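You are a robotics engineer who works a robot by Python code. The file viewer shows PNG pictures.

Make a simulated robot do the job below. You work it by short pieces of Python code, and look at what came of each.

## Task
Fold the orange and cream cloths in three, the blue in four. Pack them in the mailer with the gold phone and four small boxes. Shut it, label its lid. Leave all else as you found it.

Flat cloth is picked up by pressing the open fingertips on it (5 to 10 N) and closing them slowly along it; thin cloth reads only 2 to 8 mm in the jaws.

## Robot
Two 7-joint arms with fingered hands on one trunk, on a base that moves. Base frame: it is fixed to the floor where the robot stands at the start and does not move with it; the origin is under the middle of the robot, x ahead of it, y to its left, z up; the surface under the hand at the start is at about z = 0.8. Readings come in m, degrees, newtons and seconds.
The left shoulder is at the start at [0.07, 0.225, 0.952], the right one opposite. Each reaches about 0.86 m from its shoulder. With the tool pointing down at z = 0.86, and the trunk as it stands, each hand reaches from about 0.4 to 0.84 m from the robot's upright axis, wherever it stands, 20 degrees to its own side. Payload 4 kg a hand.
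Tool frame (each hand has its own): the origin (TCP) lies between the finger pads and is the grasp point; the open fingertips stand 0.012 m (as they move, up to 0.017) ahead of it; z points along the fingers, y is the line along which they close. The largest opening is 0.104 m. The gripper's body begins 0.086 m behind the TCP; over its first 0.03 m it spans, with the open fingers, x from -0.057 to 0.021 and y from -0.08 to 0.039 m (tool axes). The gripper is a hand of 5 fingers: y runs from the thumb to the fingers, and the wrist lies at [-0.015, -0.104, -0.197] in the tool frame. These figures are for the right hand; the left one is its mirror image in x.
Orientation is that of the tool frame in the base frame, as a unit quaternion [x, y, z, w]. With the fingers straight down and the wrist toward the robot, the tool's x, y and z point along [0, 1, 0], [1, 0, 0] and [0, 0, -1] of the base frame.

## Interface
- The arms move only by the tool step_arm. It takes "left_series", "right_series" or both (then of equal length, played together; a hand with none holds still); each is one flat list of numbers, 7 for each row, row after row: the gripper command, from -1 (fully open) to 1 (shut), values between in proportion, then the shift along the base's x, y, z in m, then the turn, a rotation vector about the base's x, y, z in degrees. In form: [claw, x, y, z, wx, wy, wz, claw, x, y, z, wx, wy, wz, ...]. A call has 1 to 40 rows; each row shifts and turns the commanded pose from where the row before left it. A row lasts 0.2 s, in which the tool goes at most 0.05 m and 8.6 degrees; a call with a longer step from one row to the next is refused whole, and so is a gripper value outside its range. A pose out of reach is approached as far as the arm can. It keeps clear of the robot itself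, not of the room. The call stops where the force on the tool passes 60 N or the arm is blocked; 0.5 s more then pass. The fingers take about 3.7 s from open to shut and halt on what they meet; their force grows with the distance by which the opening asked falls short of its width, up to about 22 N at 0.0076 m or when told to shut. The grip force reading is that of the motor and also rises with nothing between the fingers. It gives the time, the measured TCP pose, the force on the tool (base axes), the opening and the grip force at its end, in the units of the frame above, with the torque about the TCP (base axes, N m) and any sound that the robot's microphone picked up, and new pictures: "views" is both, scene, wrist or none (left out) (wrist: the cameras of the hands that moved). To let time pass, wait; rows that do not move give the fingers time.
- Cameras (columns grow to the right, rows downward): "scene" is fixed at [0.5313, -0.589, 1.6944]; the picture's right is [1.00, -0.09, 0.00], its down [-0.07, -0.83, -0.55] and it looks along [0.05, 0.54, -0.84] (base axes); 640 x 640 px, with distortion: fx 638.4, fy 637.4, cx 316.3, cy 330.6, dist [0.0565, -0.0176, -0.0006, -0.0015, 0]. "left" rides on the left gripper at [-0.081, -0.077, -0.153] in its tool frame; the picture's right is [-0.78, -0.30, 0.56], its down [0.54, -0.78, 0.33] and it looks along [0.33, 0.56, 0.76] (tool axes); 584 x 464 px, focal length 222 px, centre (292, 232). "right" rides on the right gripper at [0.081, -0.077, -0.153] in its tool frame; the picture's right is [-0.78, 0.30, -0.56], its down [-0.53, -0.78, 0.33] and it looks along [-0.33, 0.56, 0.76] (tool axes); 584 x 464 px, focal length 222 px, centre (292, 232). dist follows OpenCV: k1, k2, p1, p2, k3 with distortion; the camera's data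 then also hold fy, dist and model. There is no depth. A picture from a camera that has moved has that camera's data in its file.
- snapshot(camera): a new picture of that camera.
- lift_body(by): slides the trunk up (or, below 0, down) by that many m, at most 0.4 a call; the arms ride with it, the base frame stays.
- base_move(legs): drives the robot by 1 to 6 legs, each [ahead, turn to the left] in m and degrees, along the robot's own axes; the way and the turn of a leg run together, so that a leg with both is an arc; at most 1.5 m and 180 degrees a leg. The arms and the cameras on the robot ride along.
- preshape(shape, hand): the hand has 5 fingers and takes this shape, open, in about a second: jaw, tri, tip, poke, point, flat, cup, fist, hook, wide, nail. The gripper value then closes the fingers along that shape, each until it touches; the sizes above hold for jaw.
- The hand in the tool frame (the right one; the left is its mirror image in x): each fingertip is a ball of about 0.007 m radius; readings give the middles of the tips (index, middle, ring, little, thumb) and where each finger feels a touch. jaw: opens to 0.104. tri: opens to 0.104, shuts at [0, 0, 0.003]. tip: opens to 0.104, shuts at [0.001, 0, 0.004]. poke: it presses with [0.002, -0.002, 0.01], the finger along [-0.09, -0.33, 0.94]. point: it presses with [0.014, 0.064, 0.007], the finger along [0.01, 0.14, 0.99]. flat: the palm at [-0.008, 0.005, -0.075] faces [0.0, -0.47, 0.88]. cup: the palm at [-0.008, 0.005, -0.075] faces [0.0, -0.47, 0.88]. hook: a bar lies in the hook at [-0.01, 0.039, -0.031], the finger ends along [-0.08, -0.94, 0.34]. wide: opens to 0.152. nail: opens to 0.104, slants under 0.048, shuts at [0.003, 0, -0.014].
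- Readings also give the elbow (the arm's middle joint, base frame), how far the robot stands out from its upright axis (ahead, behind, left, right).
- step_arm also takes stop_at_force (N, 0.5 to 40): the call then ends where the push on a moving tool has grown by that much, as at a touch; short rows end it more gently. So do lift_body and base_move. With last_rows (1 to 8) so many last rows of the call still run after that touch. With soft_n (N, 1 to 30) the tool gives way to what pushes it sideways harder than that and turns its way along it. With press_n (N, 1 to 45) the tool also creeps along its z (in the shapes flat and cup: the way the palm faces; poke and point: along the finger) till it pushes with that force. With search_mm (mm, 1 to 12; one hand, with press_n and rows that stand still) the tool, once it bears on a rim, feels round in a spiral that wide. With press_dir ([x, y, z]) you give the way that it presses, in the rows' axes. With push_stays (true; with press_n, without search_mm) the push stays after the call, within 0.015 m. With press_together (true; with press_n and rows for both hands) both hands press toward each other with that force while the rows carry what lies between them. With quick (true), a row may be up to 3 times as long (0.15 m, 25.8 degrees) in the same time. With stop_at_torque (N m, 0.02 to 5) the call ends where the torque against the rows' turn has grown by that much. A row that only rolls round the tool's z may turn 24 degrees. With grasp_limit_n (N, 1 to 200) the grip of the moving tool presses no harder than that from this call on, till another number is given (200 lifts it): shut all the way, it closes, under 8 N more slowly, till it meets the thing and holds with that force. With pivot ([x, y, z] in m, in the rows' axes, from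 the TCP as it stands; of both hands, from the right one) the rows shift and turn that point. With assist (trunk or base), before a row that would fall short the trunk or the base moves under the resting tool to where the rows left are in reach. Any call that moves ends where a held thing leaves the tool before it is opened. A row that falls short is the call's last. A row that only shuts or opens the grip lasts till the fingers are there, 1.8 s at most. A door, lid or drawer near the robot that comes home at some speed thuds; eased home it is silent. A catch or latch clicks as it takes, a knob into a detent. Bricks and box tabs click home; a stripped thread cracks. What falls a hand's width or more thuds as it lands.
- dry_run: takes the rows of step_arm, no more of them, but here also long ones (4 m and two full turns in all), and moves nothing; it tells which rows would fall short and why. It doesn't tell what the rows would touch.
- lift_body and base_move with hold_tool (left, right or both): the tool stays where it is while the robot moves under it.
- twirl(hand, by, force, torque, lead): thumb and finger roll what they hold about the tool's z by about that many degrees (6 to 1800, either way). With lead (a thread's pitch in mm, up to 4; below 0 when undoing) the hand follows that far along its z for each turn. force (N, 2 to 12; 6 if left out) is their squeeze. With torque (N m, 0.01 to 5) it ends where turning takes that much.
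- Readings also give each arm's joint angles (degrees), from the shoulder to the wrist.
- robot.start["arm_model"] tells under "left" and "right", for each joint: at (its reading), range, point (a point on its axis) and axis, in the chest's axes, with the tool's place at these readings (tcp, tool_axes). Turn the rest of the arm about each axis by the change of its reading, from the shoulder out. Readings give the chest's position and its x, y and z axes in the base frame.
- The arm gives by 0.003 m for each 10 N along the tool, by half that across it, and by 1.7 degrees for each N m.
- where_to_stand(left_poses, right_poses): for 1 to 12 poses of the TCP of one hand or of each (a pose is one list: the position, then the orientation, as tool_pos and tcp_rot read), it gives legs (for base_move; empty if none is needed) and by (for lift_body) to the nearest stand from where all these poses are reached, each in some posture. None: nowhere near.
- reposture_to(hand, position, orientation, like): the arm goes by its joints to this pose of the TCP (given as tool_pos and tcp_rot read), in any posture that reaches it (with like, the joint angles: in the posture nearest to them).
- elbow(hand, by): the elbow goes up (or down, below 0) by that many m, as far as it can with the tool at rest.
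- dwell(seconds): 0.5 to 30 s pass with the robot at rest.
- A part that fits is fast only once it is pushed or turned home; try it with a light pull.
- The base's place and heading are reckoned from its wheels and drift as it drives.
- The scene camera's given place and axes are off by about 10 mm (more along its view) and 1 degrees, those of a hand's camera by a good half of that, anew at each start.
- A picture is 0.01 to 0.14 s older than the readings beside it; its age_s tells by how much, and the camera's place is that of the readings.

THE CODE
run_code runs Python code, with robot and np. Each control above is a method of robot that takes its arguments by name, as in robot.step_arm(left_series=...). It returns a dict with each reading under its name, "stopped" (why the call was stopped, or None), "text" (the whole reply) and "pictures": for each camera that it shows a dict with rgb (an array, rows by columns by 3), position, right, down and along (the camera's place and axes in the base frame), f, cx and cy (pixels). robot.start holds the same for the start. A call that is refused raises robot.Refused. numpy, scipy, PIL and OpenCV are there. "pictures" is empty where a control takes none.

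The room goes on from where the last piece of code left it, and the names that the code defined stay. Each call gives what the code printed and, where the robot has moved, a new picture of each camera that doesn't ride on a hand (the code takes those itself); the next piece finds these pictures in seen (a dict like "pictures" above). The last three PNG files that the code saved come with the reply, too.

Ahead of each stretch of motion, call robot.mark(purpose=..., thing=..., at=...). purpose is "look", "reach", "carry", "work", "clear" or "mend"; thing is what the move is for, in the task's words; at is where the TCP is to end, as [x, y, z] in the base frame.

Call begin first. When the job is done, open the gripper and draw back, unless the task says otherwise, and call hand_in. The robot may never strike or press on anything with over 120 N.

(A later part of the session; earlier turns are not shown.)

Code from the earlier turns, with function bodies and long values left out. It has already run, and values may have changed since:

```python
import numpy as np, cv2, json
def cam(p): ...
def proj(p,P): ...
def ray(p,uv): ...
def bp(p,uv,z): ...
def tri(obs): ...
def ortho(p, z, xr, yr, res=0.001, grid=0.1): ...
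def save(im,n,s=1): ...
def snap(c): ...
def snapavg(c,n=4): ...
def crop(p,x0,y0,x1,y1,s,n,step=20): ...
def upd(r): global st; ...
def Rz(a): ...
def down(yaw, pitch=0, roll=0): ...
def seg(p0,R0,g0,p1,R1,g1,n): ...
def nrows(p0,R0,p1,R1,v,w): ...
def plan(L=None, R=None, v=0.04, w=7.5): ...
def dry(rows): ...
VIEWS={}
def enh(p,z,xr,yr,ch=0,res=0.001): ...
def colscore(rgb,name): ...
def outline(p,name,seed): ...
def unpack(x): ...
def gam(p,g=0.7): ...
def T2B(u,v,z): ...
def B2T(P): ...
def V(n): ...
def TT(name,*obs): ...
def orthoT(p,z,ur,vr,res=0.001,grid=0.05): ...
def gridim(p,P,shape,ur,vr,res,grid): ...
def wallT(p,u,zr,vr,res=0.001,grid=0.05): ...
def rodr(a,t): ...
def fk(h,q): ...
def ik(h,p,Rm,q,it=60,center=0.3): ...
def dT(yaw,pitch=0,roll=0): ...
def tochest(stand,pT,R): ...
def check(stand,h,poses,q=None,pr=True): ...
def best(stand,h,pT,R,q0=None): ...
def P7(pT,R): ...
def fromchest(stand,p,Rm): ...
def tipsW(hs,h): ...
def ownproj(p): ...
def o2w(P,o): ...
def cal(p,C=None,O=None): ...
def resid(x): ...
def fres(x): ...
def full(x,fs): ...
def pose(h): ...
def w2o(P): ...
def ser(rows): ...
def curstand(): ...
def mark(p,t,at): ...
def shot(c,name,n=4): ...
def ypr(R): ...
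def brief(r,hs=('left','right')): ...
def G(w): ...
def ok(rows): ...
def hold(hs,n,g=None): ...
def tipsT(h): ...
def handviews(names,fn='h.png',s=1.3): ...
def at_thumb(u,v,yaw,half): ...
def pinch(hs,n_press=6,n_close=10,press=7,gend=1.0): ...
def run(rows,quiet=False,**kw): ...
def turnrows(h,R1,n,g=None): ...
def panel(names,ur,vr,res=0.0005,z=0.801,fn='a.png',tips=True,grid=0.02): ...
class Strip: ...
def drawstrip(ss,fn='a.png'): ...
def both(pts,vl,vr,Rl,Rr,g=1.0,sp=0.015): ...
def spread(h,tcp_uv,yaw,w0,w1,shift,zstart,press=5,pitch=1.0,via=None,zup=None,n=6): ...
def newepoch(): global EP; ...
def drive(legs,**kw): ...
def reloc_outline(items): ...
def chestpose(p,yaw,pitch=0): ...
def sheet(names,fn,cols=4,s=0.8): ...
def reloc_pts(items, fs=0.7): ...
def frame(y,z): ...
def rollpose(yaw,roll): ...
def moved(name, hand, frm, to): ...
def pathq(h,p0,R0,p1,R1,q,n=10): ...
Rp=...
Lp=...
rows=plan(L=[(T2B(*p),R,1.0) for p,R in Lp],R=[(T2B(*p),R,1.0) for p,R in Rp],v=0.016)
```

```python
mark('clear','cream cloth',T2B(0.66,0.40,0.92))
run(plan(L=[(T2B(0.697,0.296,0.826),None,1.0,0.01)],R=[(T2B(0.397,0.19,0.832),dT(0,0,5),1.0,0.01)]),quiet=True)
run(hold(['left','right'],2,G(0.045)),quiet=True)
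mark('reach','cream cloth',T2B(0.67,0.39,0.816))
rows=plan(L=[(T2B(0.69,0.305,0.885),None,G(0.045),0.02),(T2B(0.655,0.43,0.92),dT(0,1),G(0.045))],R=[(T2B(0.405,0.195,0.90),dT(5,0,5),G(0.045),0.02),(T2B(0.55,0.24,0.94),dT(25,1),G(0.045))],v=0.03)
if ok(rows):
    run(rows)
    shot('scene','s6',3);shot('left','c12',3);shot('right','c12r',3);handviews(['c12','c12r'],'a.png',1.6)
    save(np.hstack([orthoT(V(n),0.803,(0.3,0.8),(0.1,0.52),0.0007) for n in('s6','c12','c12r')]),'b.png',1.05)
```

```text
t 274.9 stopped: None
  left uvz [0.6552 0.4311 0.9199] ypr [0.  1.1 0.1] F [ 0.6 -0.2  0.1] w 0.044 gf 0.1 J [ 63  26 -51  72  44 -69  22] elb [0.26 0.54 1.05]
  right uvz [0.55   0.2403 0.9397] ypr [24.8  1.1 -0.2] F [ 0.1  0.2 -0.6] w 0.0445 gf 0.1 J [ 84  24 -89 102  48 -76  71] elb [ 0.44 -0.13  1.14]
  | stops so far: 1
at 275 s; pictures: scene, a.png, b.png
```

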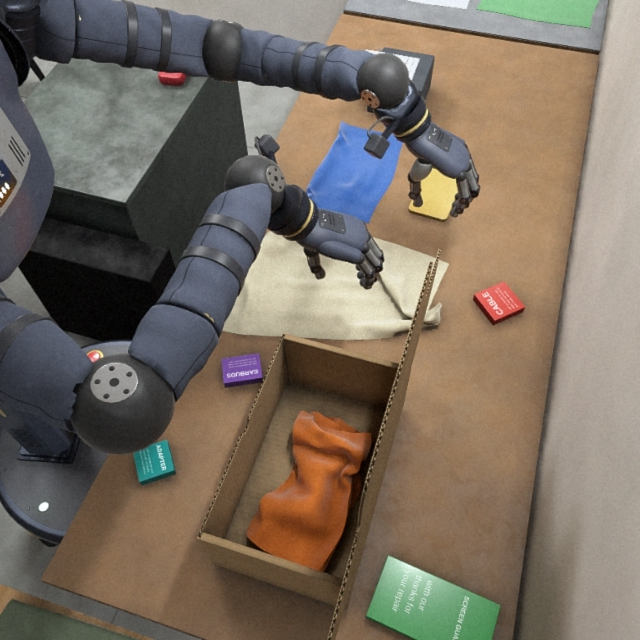

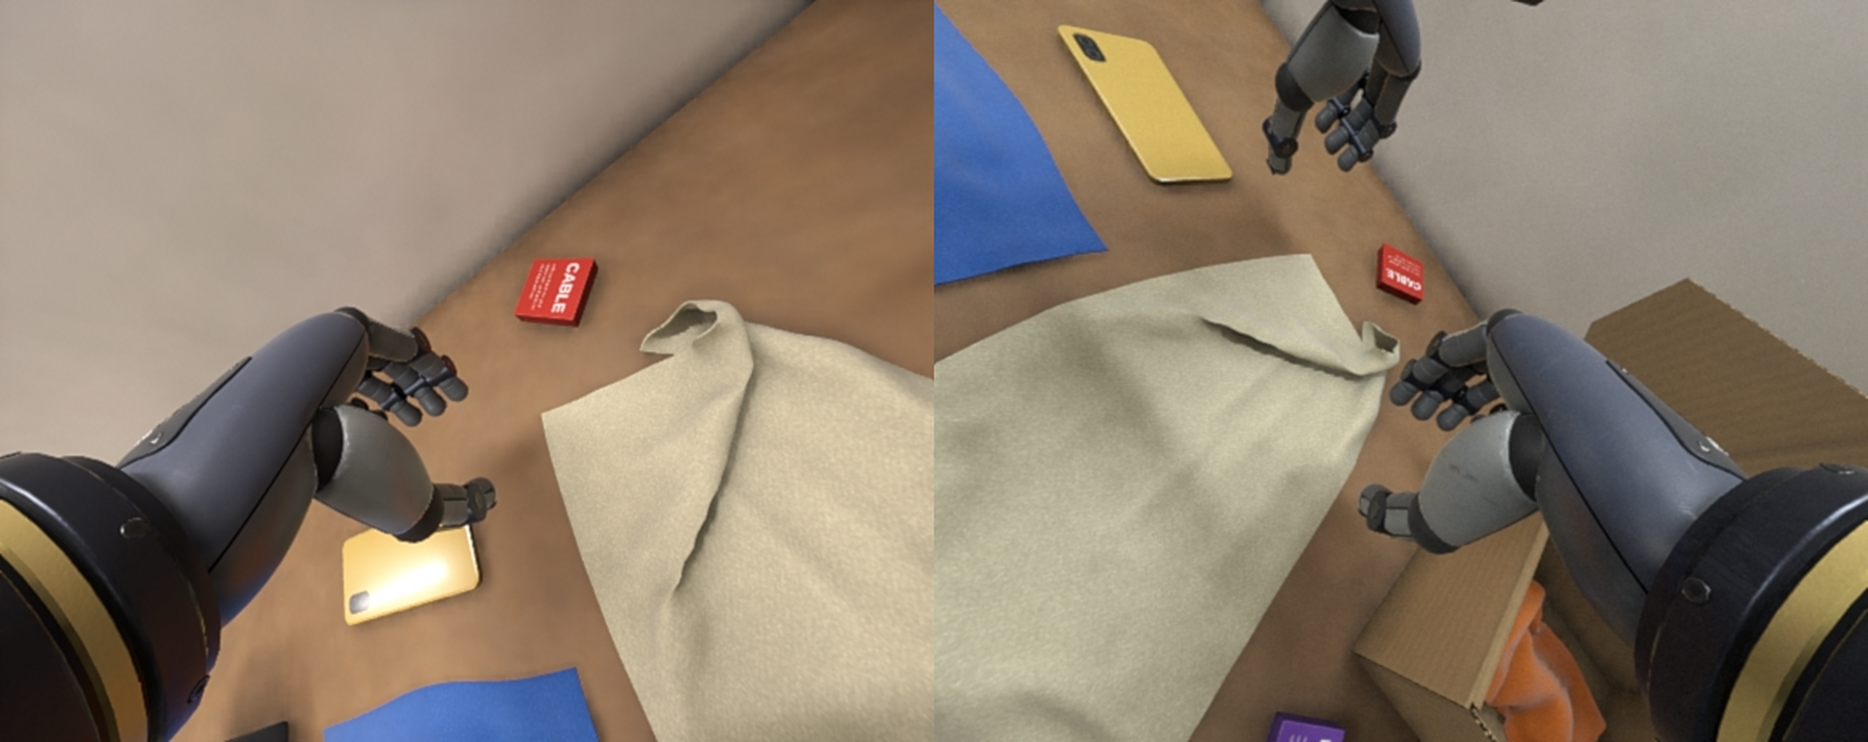

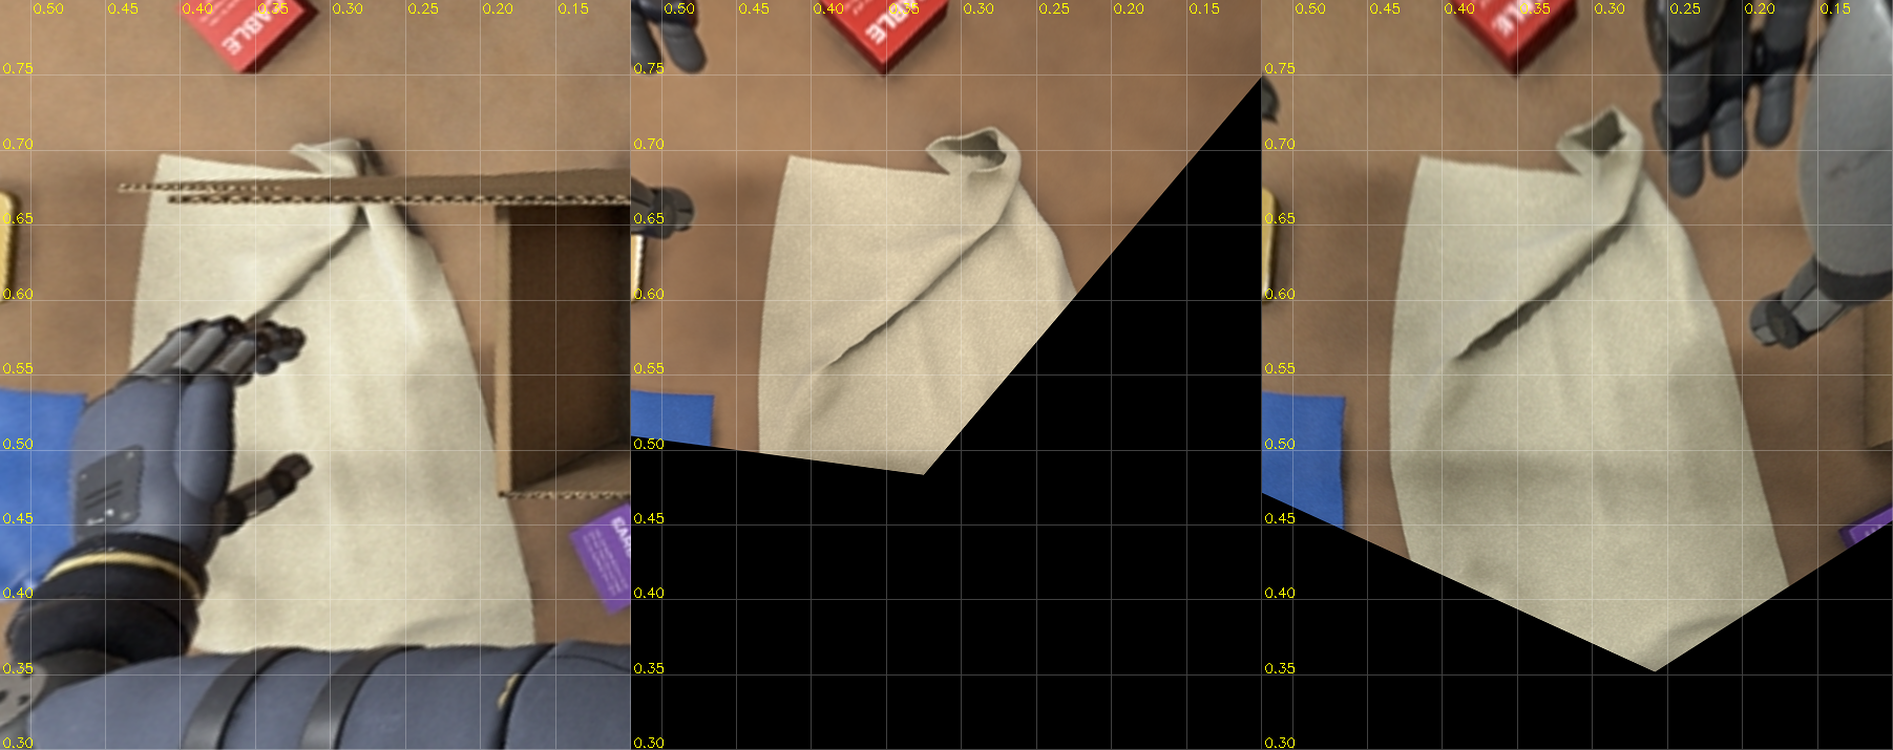

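```python
crop(VIEWS['c12'],380,170,500,270,9,'a.png');crop(VIEWS['c12r'],235,180,315,260,12,'b.png');crop(VIEWS['s6'],400,280,470,350,12,'c.png')
```

```text
at 275 s; pictures: a.png, b.png, c.png
```

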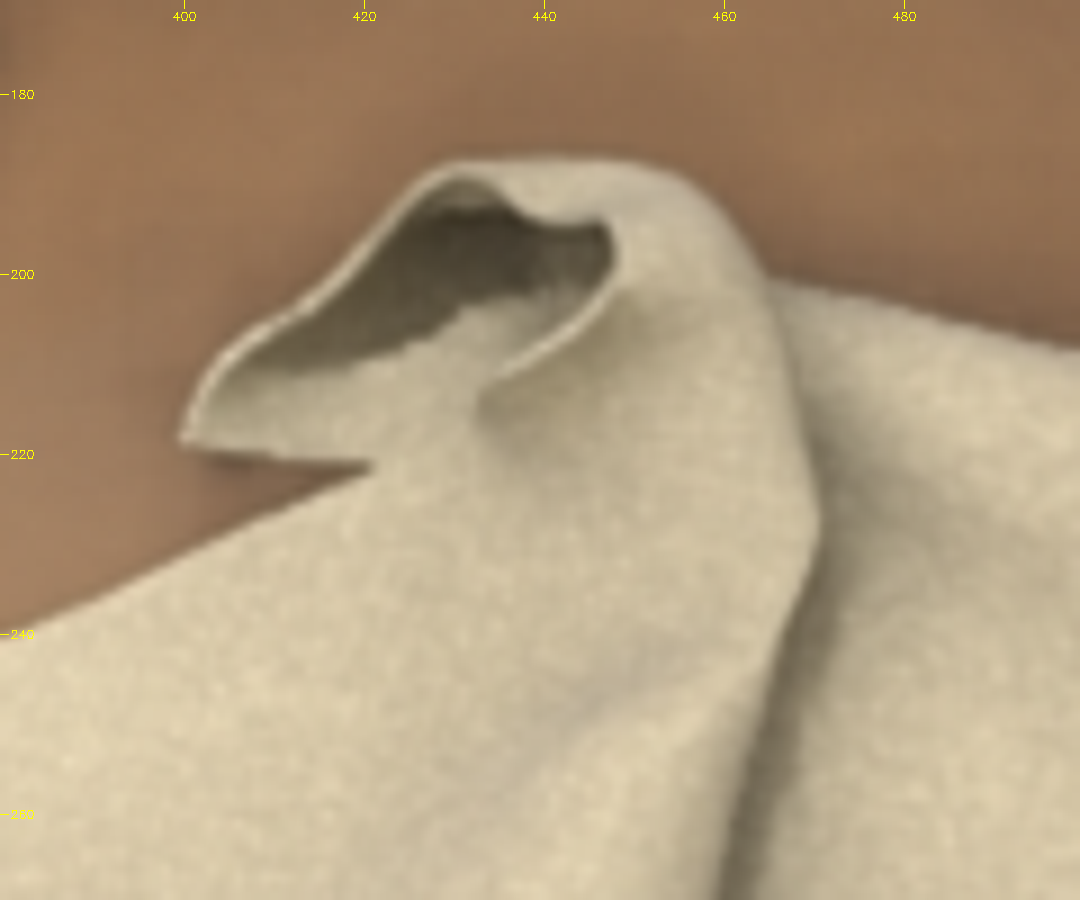

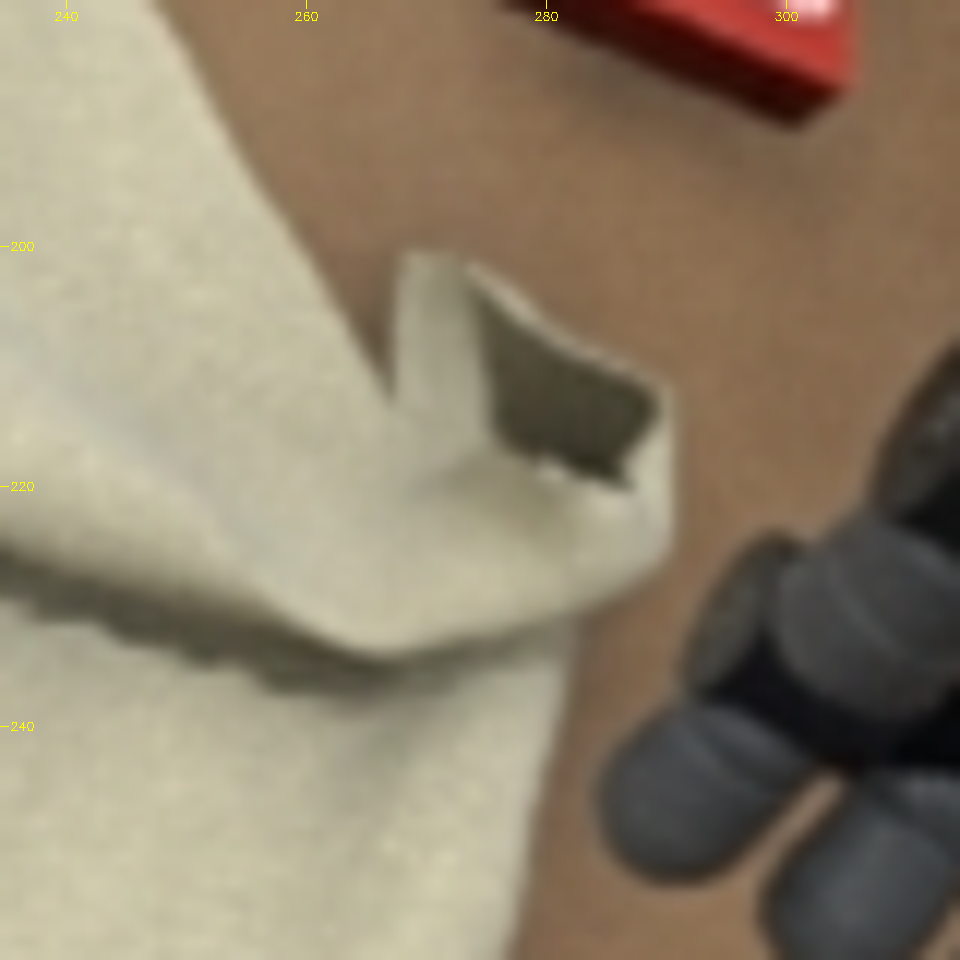

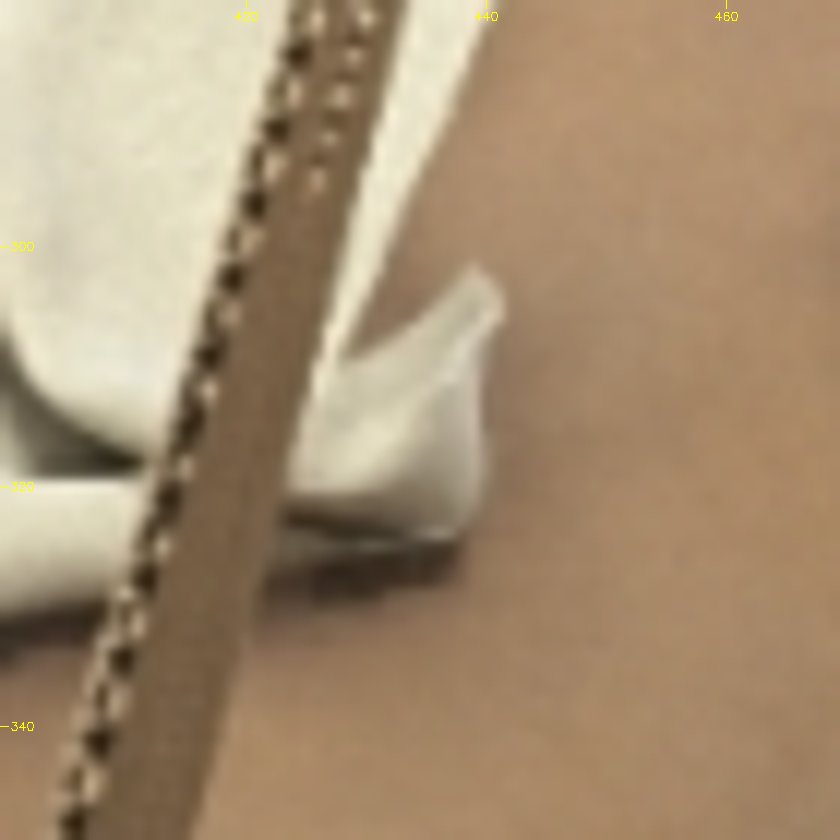

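```python
TT('tip',('c12',(399.7,218)),('c12r',(268.5,200.5)),('s6',(439,301.5)))
TT('w1',('c12',(405,209)),('c12r',(273.5,201.5)),('s6',(441.5,305)))
TT('w2',('c12',(429,188.5)),('c12r',(290,212)))
TT('w3',('c12',(447,195)),('c12r',(287,220.5)))
TT('w4',('c12',(433,213)),('c12r',(275,217)))
TT('notch',('c12',(421,221.5)),('c12r',(267,213.5)))
TT('k1b',('c12',(339,258)),('c12r',(235.5,158.5)))
save(np.hstack([orthoT(V(n),z,(0.66,0.74),(0.25,0.34),0.00015,0.01) for n,z in(('c12',0.803),('c12',0.815),('c12r',0.815))]),'a.png',1)
```

```text
tip [0.6988 0.3239 0.8075] [0.0002 0.0004 0.0003]
w1 [0.7038 0.3156 0.8112] [0.002  0.002  0.0007]
w2 [0.698  0.2862 0.8344] [0. 0.]
w3 [0.6823 0.2782 0.8334] [0.0004 0.0004]
w4 [0.6807 0.2945 0.8161] [0.0009 0.0009]
notch [0.6855 0.3072 0.7993] [0.0002 0.0002]
k1b [0.6949 0.4125 0.8053] [0.0002 0.0002]
at 275 s; pictures: a.png
```

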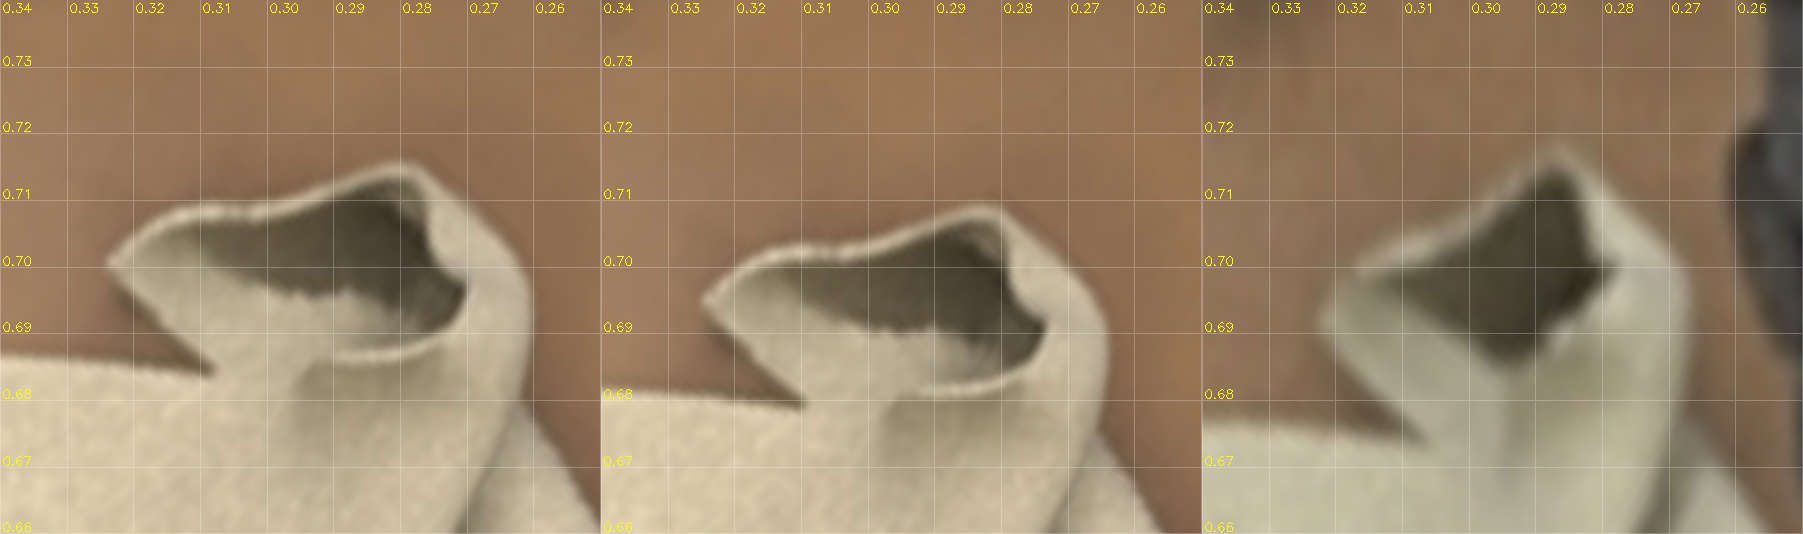

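```python
mark('reach','cream cloth',T2B(0.705,0.310,0.8145))
rows=plan(L=[(T2B(0.64,0.51,0.92),dT(0,1),G(0.04)),(None,None,None)],R=[(T2B(0.70,0.31,0.865),dT(15,1),G(0.022)),(T2B(0.705,0.310,0.838),None,None,0.012)],v=0.03)
r2=plan(R=[(T2B(0.705,0.310,0.812),dT(15,1),G(0.022))]);print(ok(r2))
if ok(rows):
    run(rows)
    shot('left','c13',3);shot('right','c13r',3);crop(VIEWS['c13r'],220,200,380,360,6,'a.png');crop(VIEWS['c13'],400,60,584,240,5,'b.png');print(tipsT('right'))
```

```text
True
t 277.4 stopped: None
  left uvz [0.6398 0.5098 0.9195] ypr [ 0.1  1.1 -0. ] F [ 1.2 -0.2  0.1] w 0.0407 gf 0.1 J [ 61  33 -48  71  50 -67  13] elb [0.23 0.57 1.05]
  right uvz [0.7044 0.3093 0.8373] ypr [15.1  0.9  0.1] F [-0.7  0.8  0.7] w 0.0221 gf 0.1 J [ 75  -4 -88  39  48 -54  53] elb [0.42 0.02 1.09]
  | stops so far: 1
[[0.7203 0.3197 0.8324]
 [0.7249 0.3035 0.8334]
 [0.7295 0.2885 0.8368]
 [0.735  0.2726 0.8495]
 [0.6864 0.3035 0.8343]]
at 277 s; pictures: scene, a.png, b.png
```

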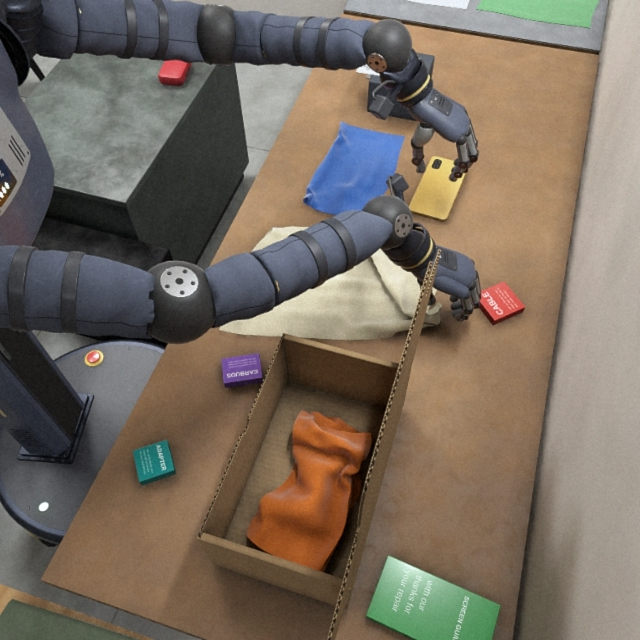

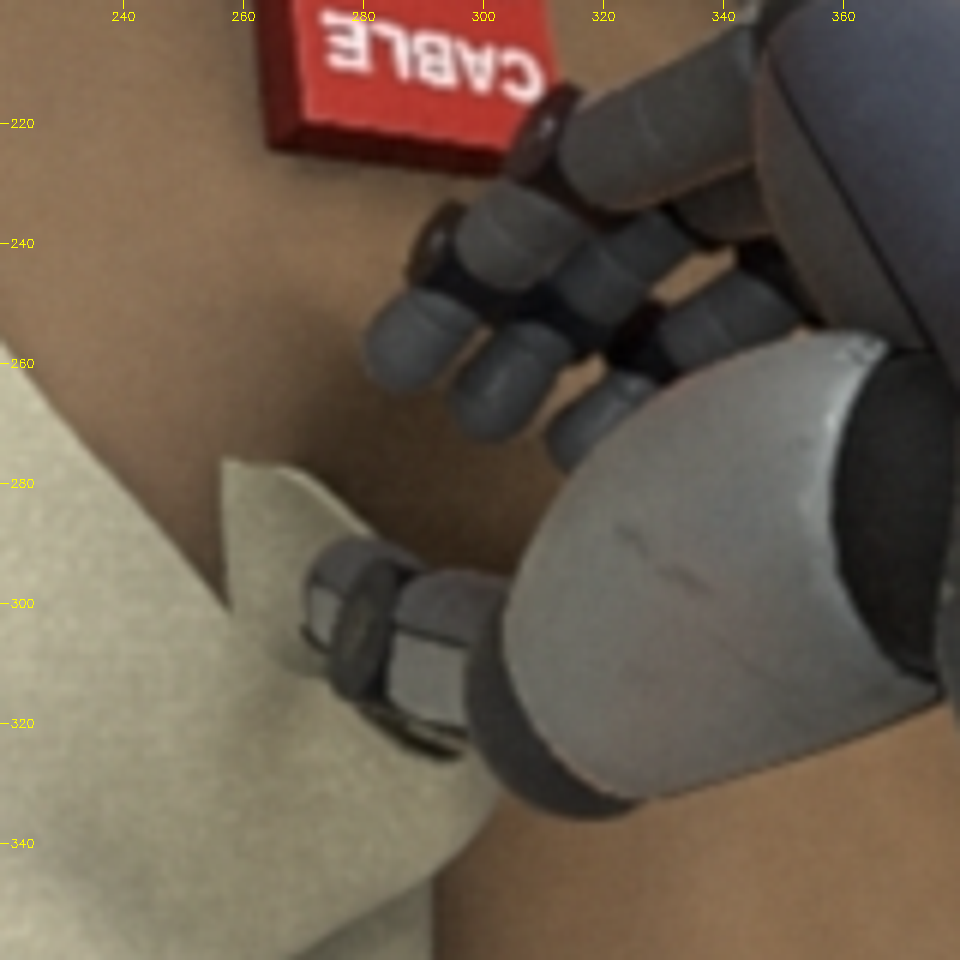

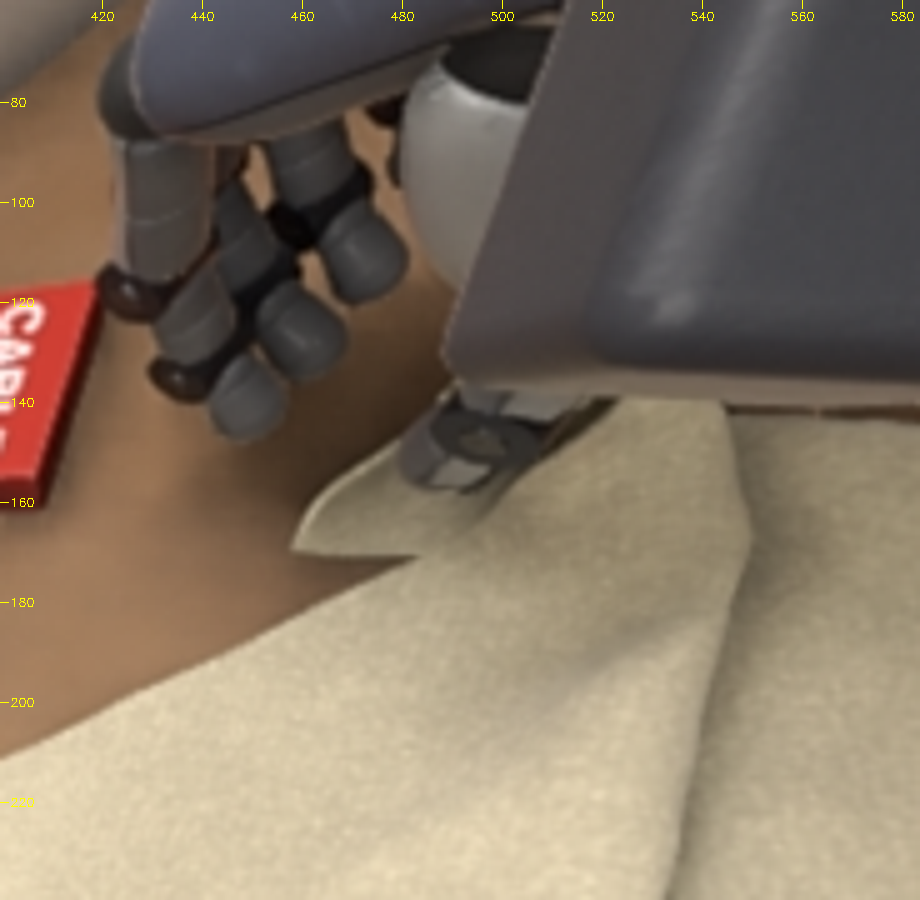

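```python
run(plan(R=[(T2B(0.7055,0.311,0.8145),None,None,0.008)]))
run(hold(['right'],2,1.0))
shot('left','c14',3);shot('right','c14r',3);crop(VIEWS['c14r'],220,200,380,360,6,'a.png');crop(VIEWS['c14'],400,60,584,240,5,'b.png');print(tipsT('right'))
```

```text
t 278.5 stopped: None
  right uvz [0.7052 0.3116 0.8152] ypr [15.1  0.9  0.1] F [-0.4 -0.7  1.2] w 0.022 gf 0.1 J [ 73  -6 -88  34  48 -50  52] elb [0.41 0.04 1.08]
  | stops so far: 1
t 280.0 stopped: None
  right uvz [0.7054 0.3115 0.8153] ypr [15.1  0.9  0.1] F [-0.4 -0.7  1.2] w 0.0 gf 21.8 J [ 73  -6 -88  34  48 -50  52] elb [0.41 0.04 1.08]
  | left_mean force: [0.96, -0.6, -0.04]
  | right_mean force: [-0.68, -0.56, 1.27]
  | stops so far: 1
[[0.7067 0.3183 0.8118]
 [0.7121 0.302  0.8108]
 [0.7127 0.285  0.8145]
 [0.7181 0.2701 0.8281]
 [0.6996 0.3098 0.811 ]]
at 280 s; pictures: scene, a.png, b.png
```

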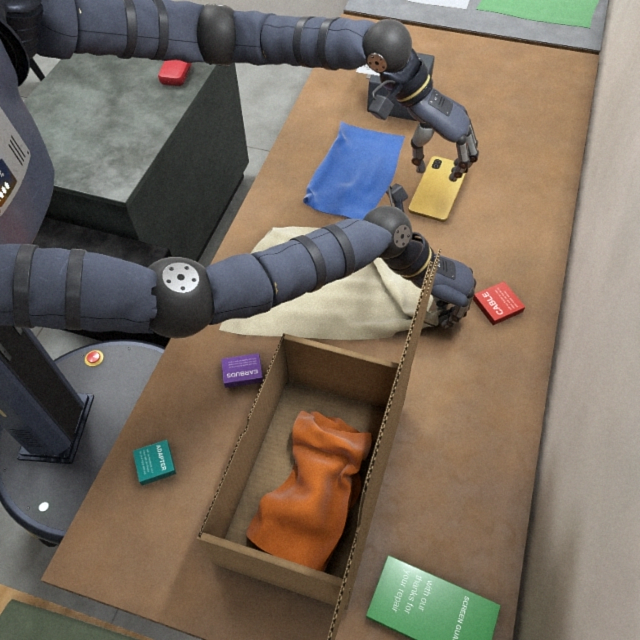

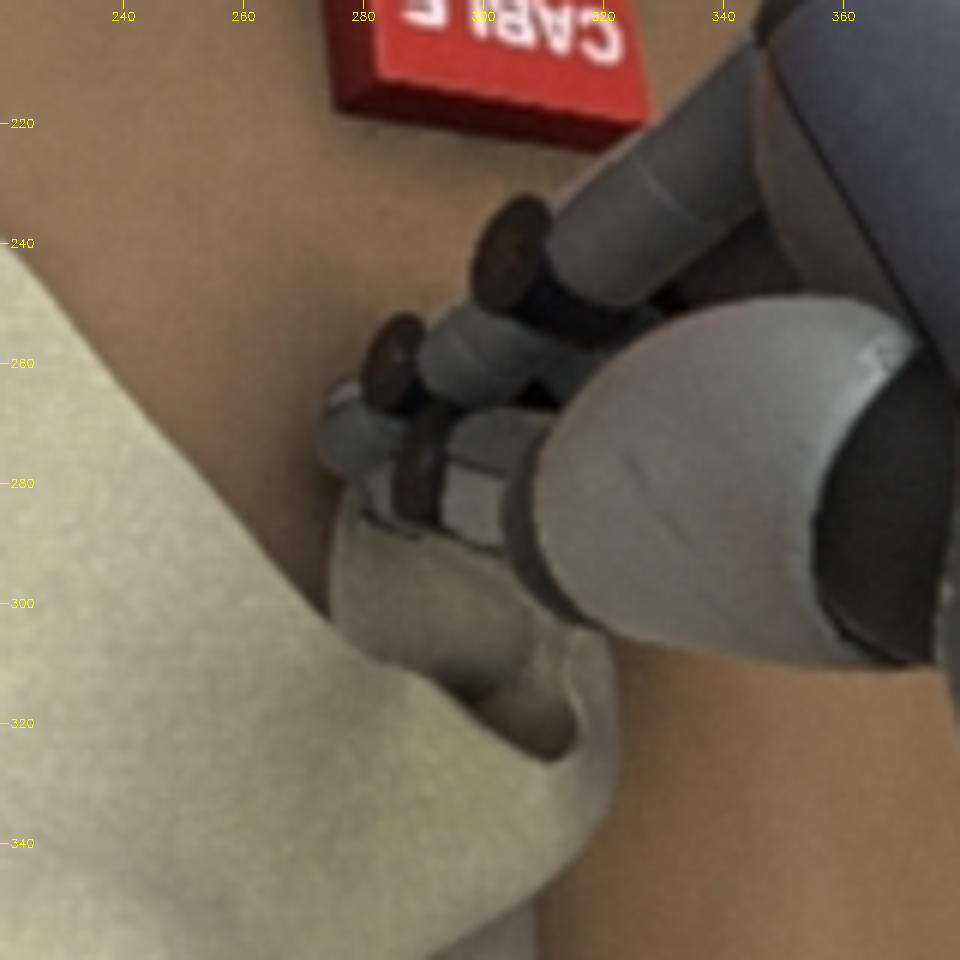

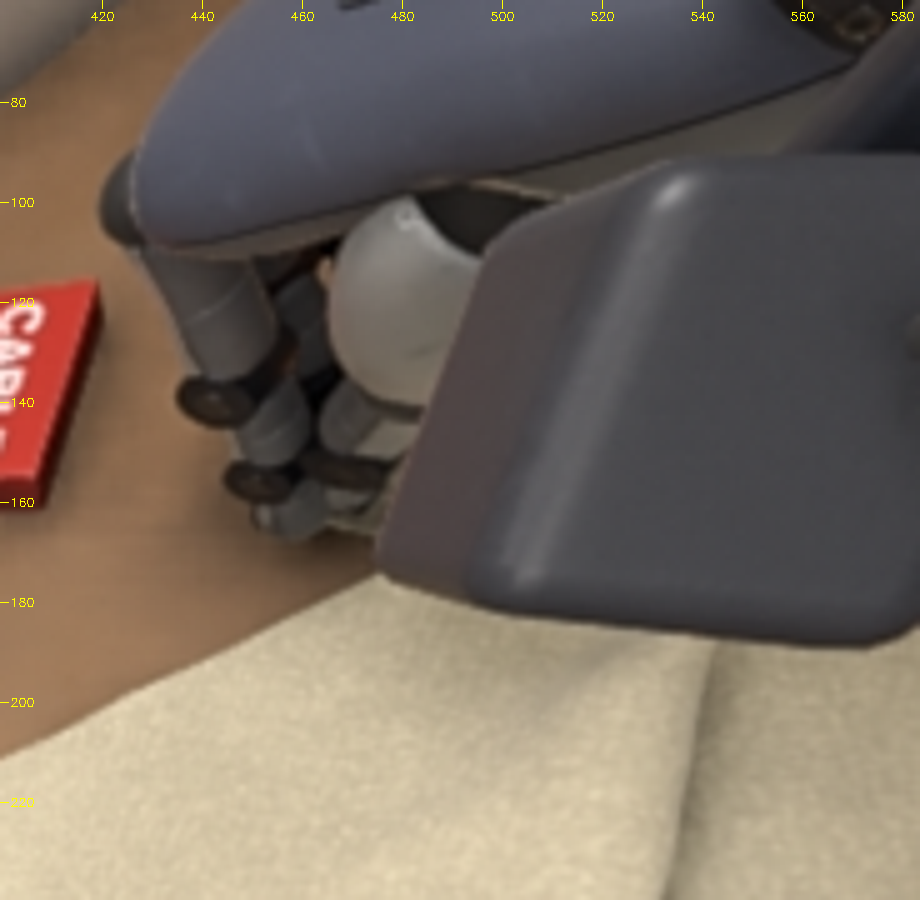

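```python
mark('work','cream cloth',T2B(0.625,0.195,0.86))
rows=plan(L=[(None,None,None),(T2B(0.655,0.47,0.90),dT(-10,1),G(0.032)),(T2B(0.665,0.40,0.85),dT(-20,1),G(0.032))],R=[(T2B(0.70,0.29,0.845),dT(10,1),1.0,0.012),(T2B(0.635,0.24,0.865),dT(8,1),1.0),(T2B(0.625,0.195,0.86),dT(8,1),1.0)],v=0.02)
if ok(rows):
    run(rows)
    shot('scene','s7',2);shot('left','c15',3);shot('right','c15r',3);handviews(['c15','c15r'],'a.png',1.6)
    save(np.hstack([orthoT(V(n),0.803,(0.5,0.78),(0.15,0.48),0.0005,0.02) for n in('c15','c15r')]),'b.png',1.2)
```

```text
t 283.8 stopped: None
  left uvz [0.6649 0.3995 0.8499] ypr [-20.4   0.9   0.1] F [ 0.3 -0.4  0.7] w 0.0316 gf 0.0 J [ 60  21 -52  60  57 -58  -6] elb [0.27 0.52 1.03]
  right uvz [0.6244 0.1947 0.86  ] ypr [ 8.1  1.  -0. ] F [ 0.1 -0.1  0.9] w 0.0 gf 22.2 J [ 77  24 -92  88  40 -71  79] elb [ 0.44 -0.13  1.1 ]
  | stops so far: 1
at 284 s; pictures: scene, a.png, b.png
```

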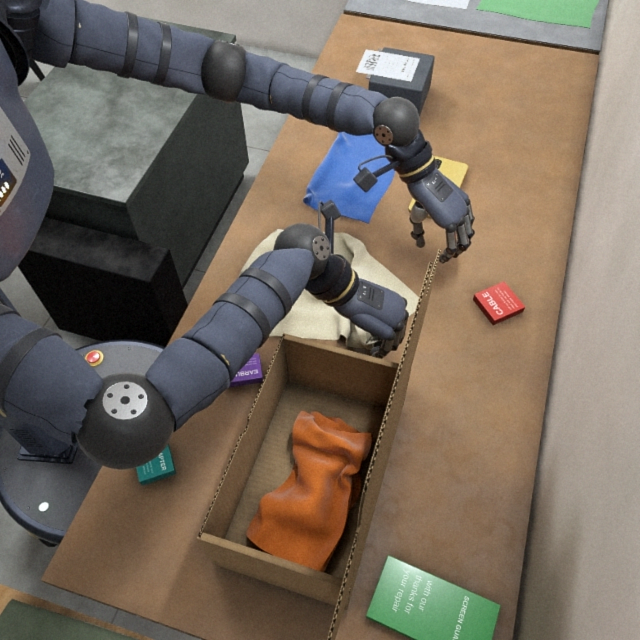

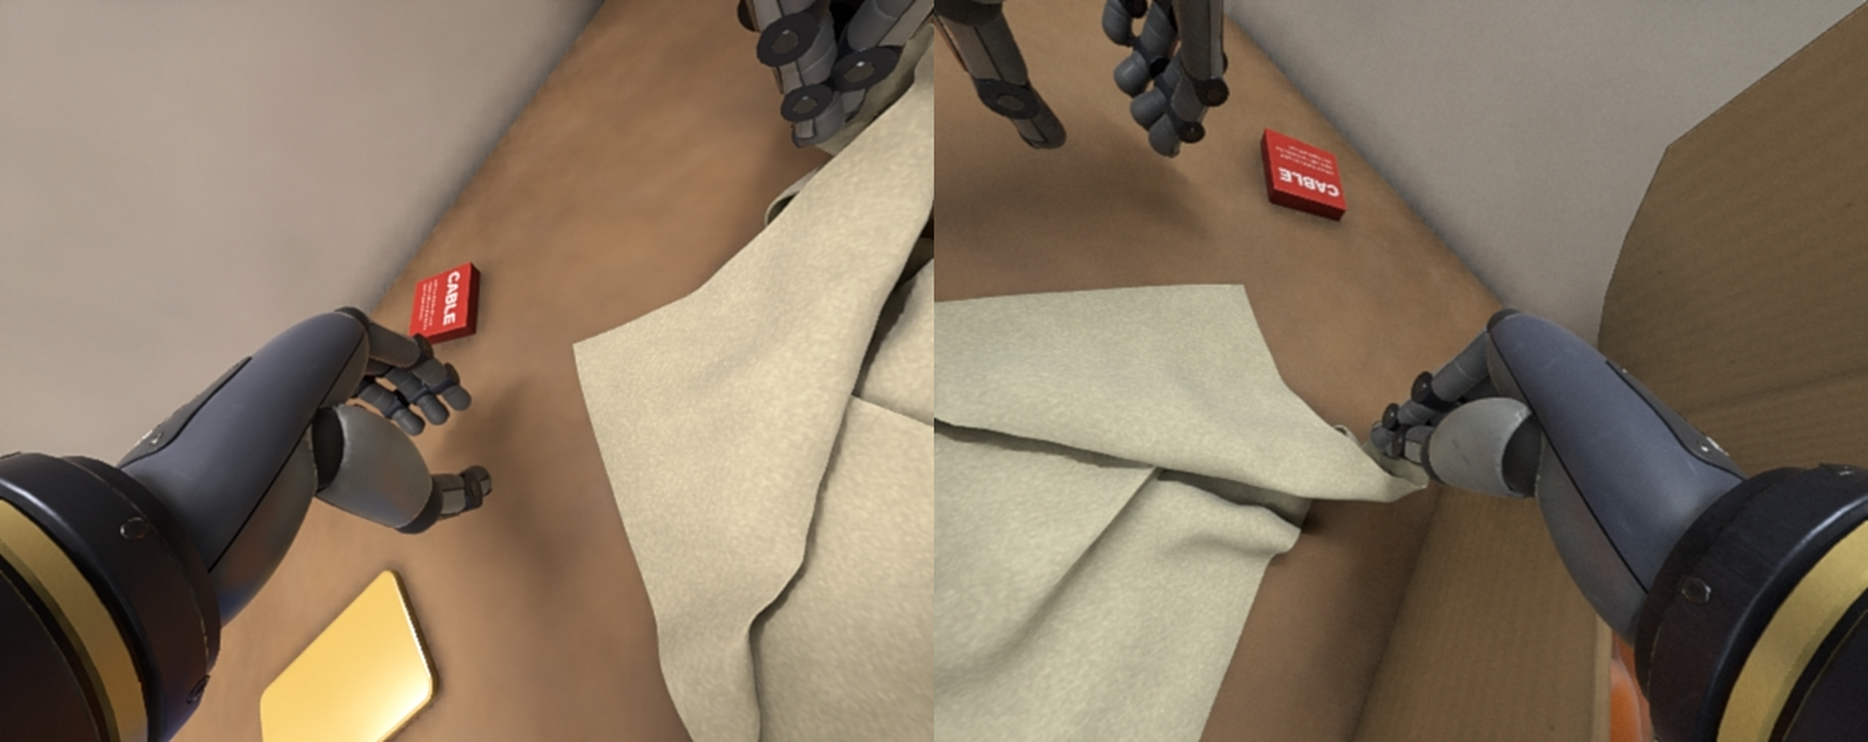

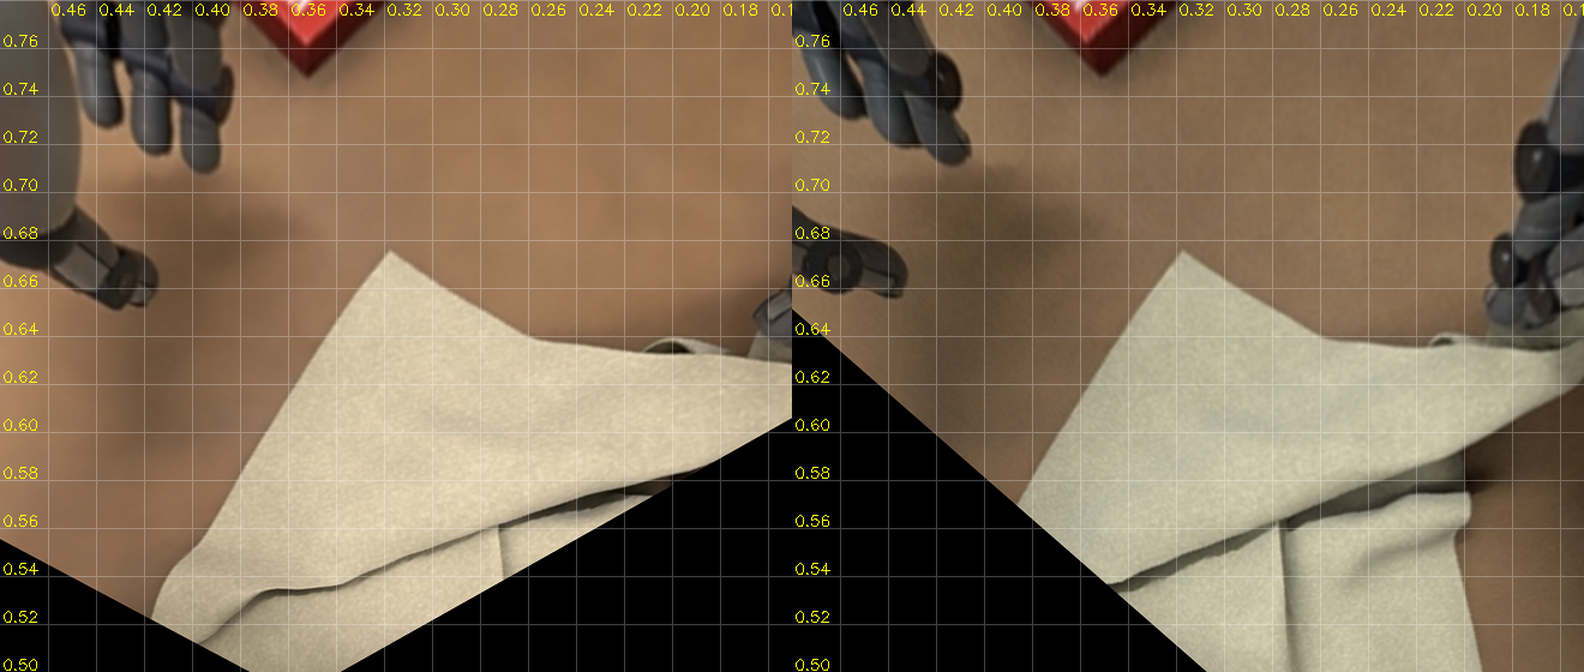

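```python
mark('reach','cream cloth',T2B(0.647,0.319,0.815))
rows=plan(L=[(T2B(0.648,0.325,0.838),dT(-50,1),G(0.03)),(T2B(0.647,0.319,0.8155),None,None,0.01)],v=0.02)
if ok(rows):
    run(rows,quiet=True);run(hold(['left'],4),press_n=9);print(tipsT('left'))
    run(hold(['left'],2,1.0),press_n=9)
    shot('left','c16',2);shot('right','c16r',2);handviews(['c16','c16r'],'a.png',1.6)
```

```text
t 286.9 stopped: None
  left uvz [0.6476 0.3189 0.8134] ypr [-49.7   1.   -0. ] F [-1.4  0.8  8.7] w 0.0305 gf 0.1 J [ 59  12 -52  49  72 -61 -42] elb [0.28 0.47 1.02]
  | left_mean force: [-0.48, 0.15, 4.42]
  | right_mean force: [-0.03, -0.16, 1.35]
  | stops so far: 1
[[0.6576 0.2984 0.8096]
 [0.6699 0.309  0.8099]
 [0.683  0.3188 0.814 ]
 [0.695  0.3282 0.8259]
 [0.6319 0.337  0.8096]]
t 289.1 stopped: None
  left uvz [0.6479 0.3176 0.8125] ypr [-49.7   1.4   0. ] F [-0.3 -1.3  7.2] w 0.0 gf 22.5 J [ 59  12 -51  49  72 -60 -43] elb [0.28 0.47 1.02]
  | left_mean force: [-0.85, -1.02, 7.39]
  | right_mean force: [-0.28, -0.4, 1.14]
  | stops so far: 1
at 289 s; pictures: scene, a.png
```

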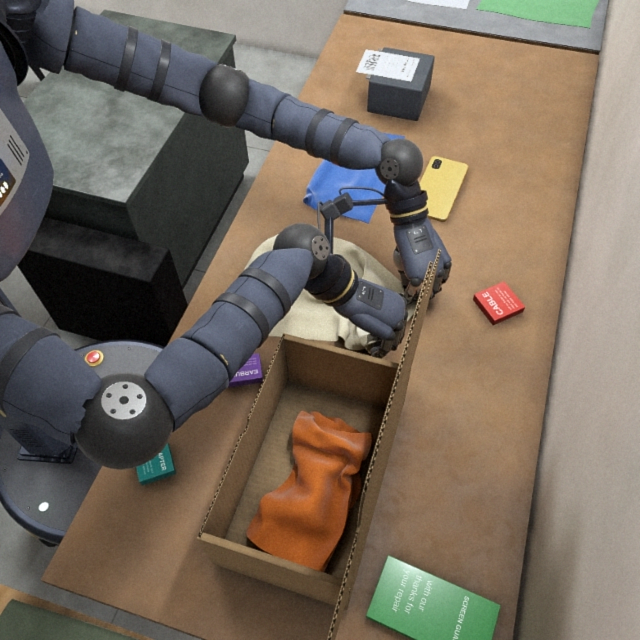

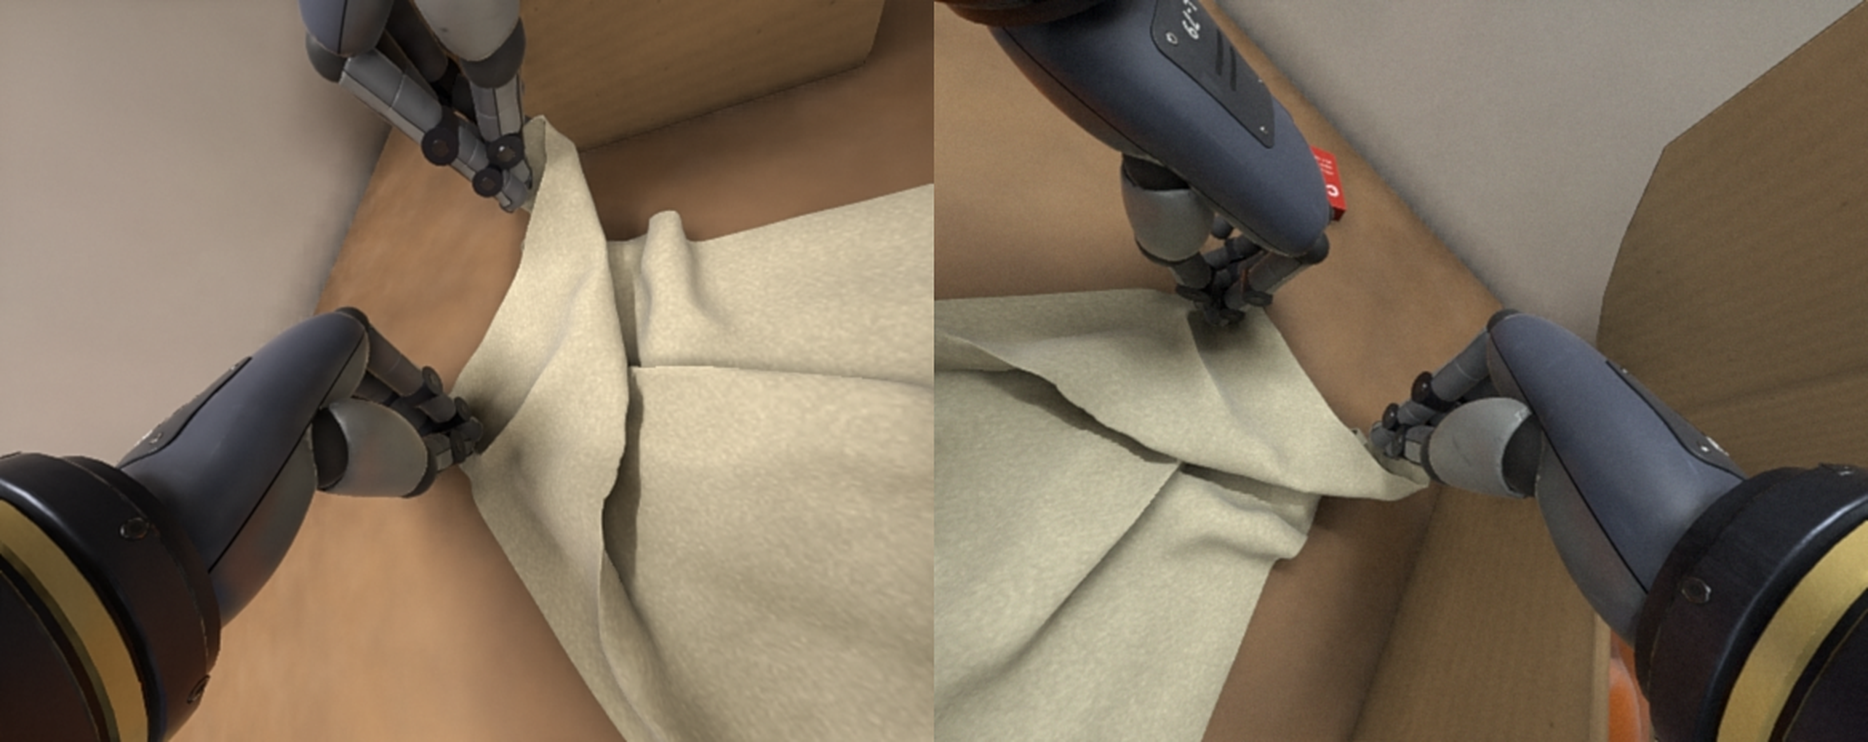

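```python
mark('work','cream cloth',T2B(0.57,0.40,1.0))
rows=plan(L=[(T2B(0.64,0.33,0.85),None,1.0,0.012),(T2B(0.57,0.405,1.0),dT(-20,1),1.0)],R=[(T2B(0.615,0.20,0.88),None,1.0),(T2B(0.57,0.215,1.0),dT(-12,1),1.0)],v=0.022)
if ok(rows):
    run(rows)
    shot('scene','s8',2);shot('left','c17',2);shot('right','c17r',2);handviews(['c17','c17r'],'a.png',1.6)
```

```text
t 292.3 stopped: None
  left uvz [0.5683 0.4072 0.9955] ypr [-20.1   0.8  -0.4] F [ 0.3 -0.9 -0.1] w 0.0 gf 22.7 J [ 62  36 -46  94  61 -79  10] elb [0.22 0.59 1.06]
  right uvz [0.5712 0.2152 0.9994] ypr [-12.    0.9   0. ] F [ 0.5  1.  -1.4] w 0.0 gf 22.6 J [  88   16  -84   95   51 -102   97] elb [ 0.45 -0.09  1.17]
  | stops so far: 1
at 293 s; pictures: scene, a.png
```

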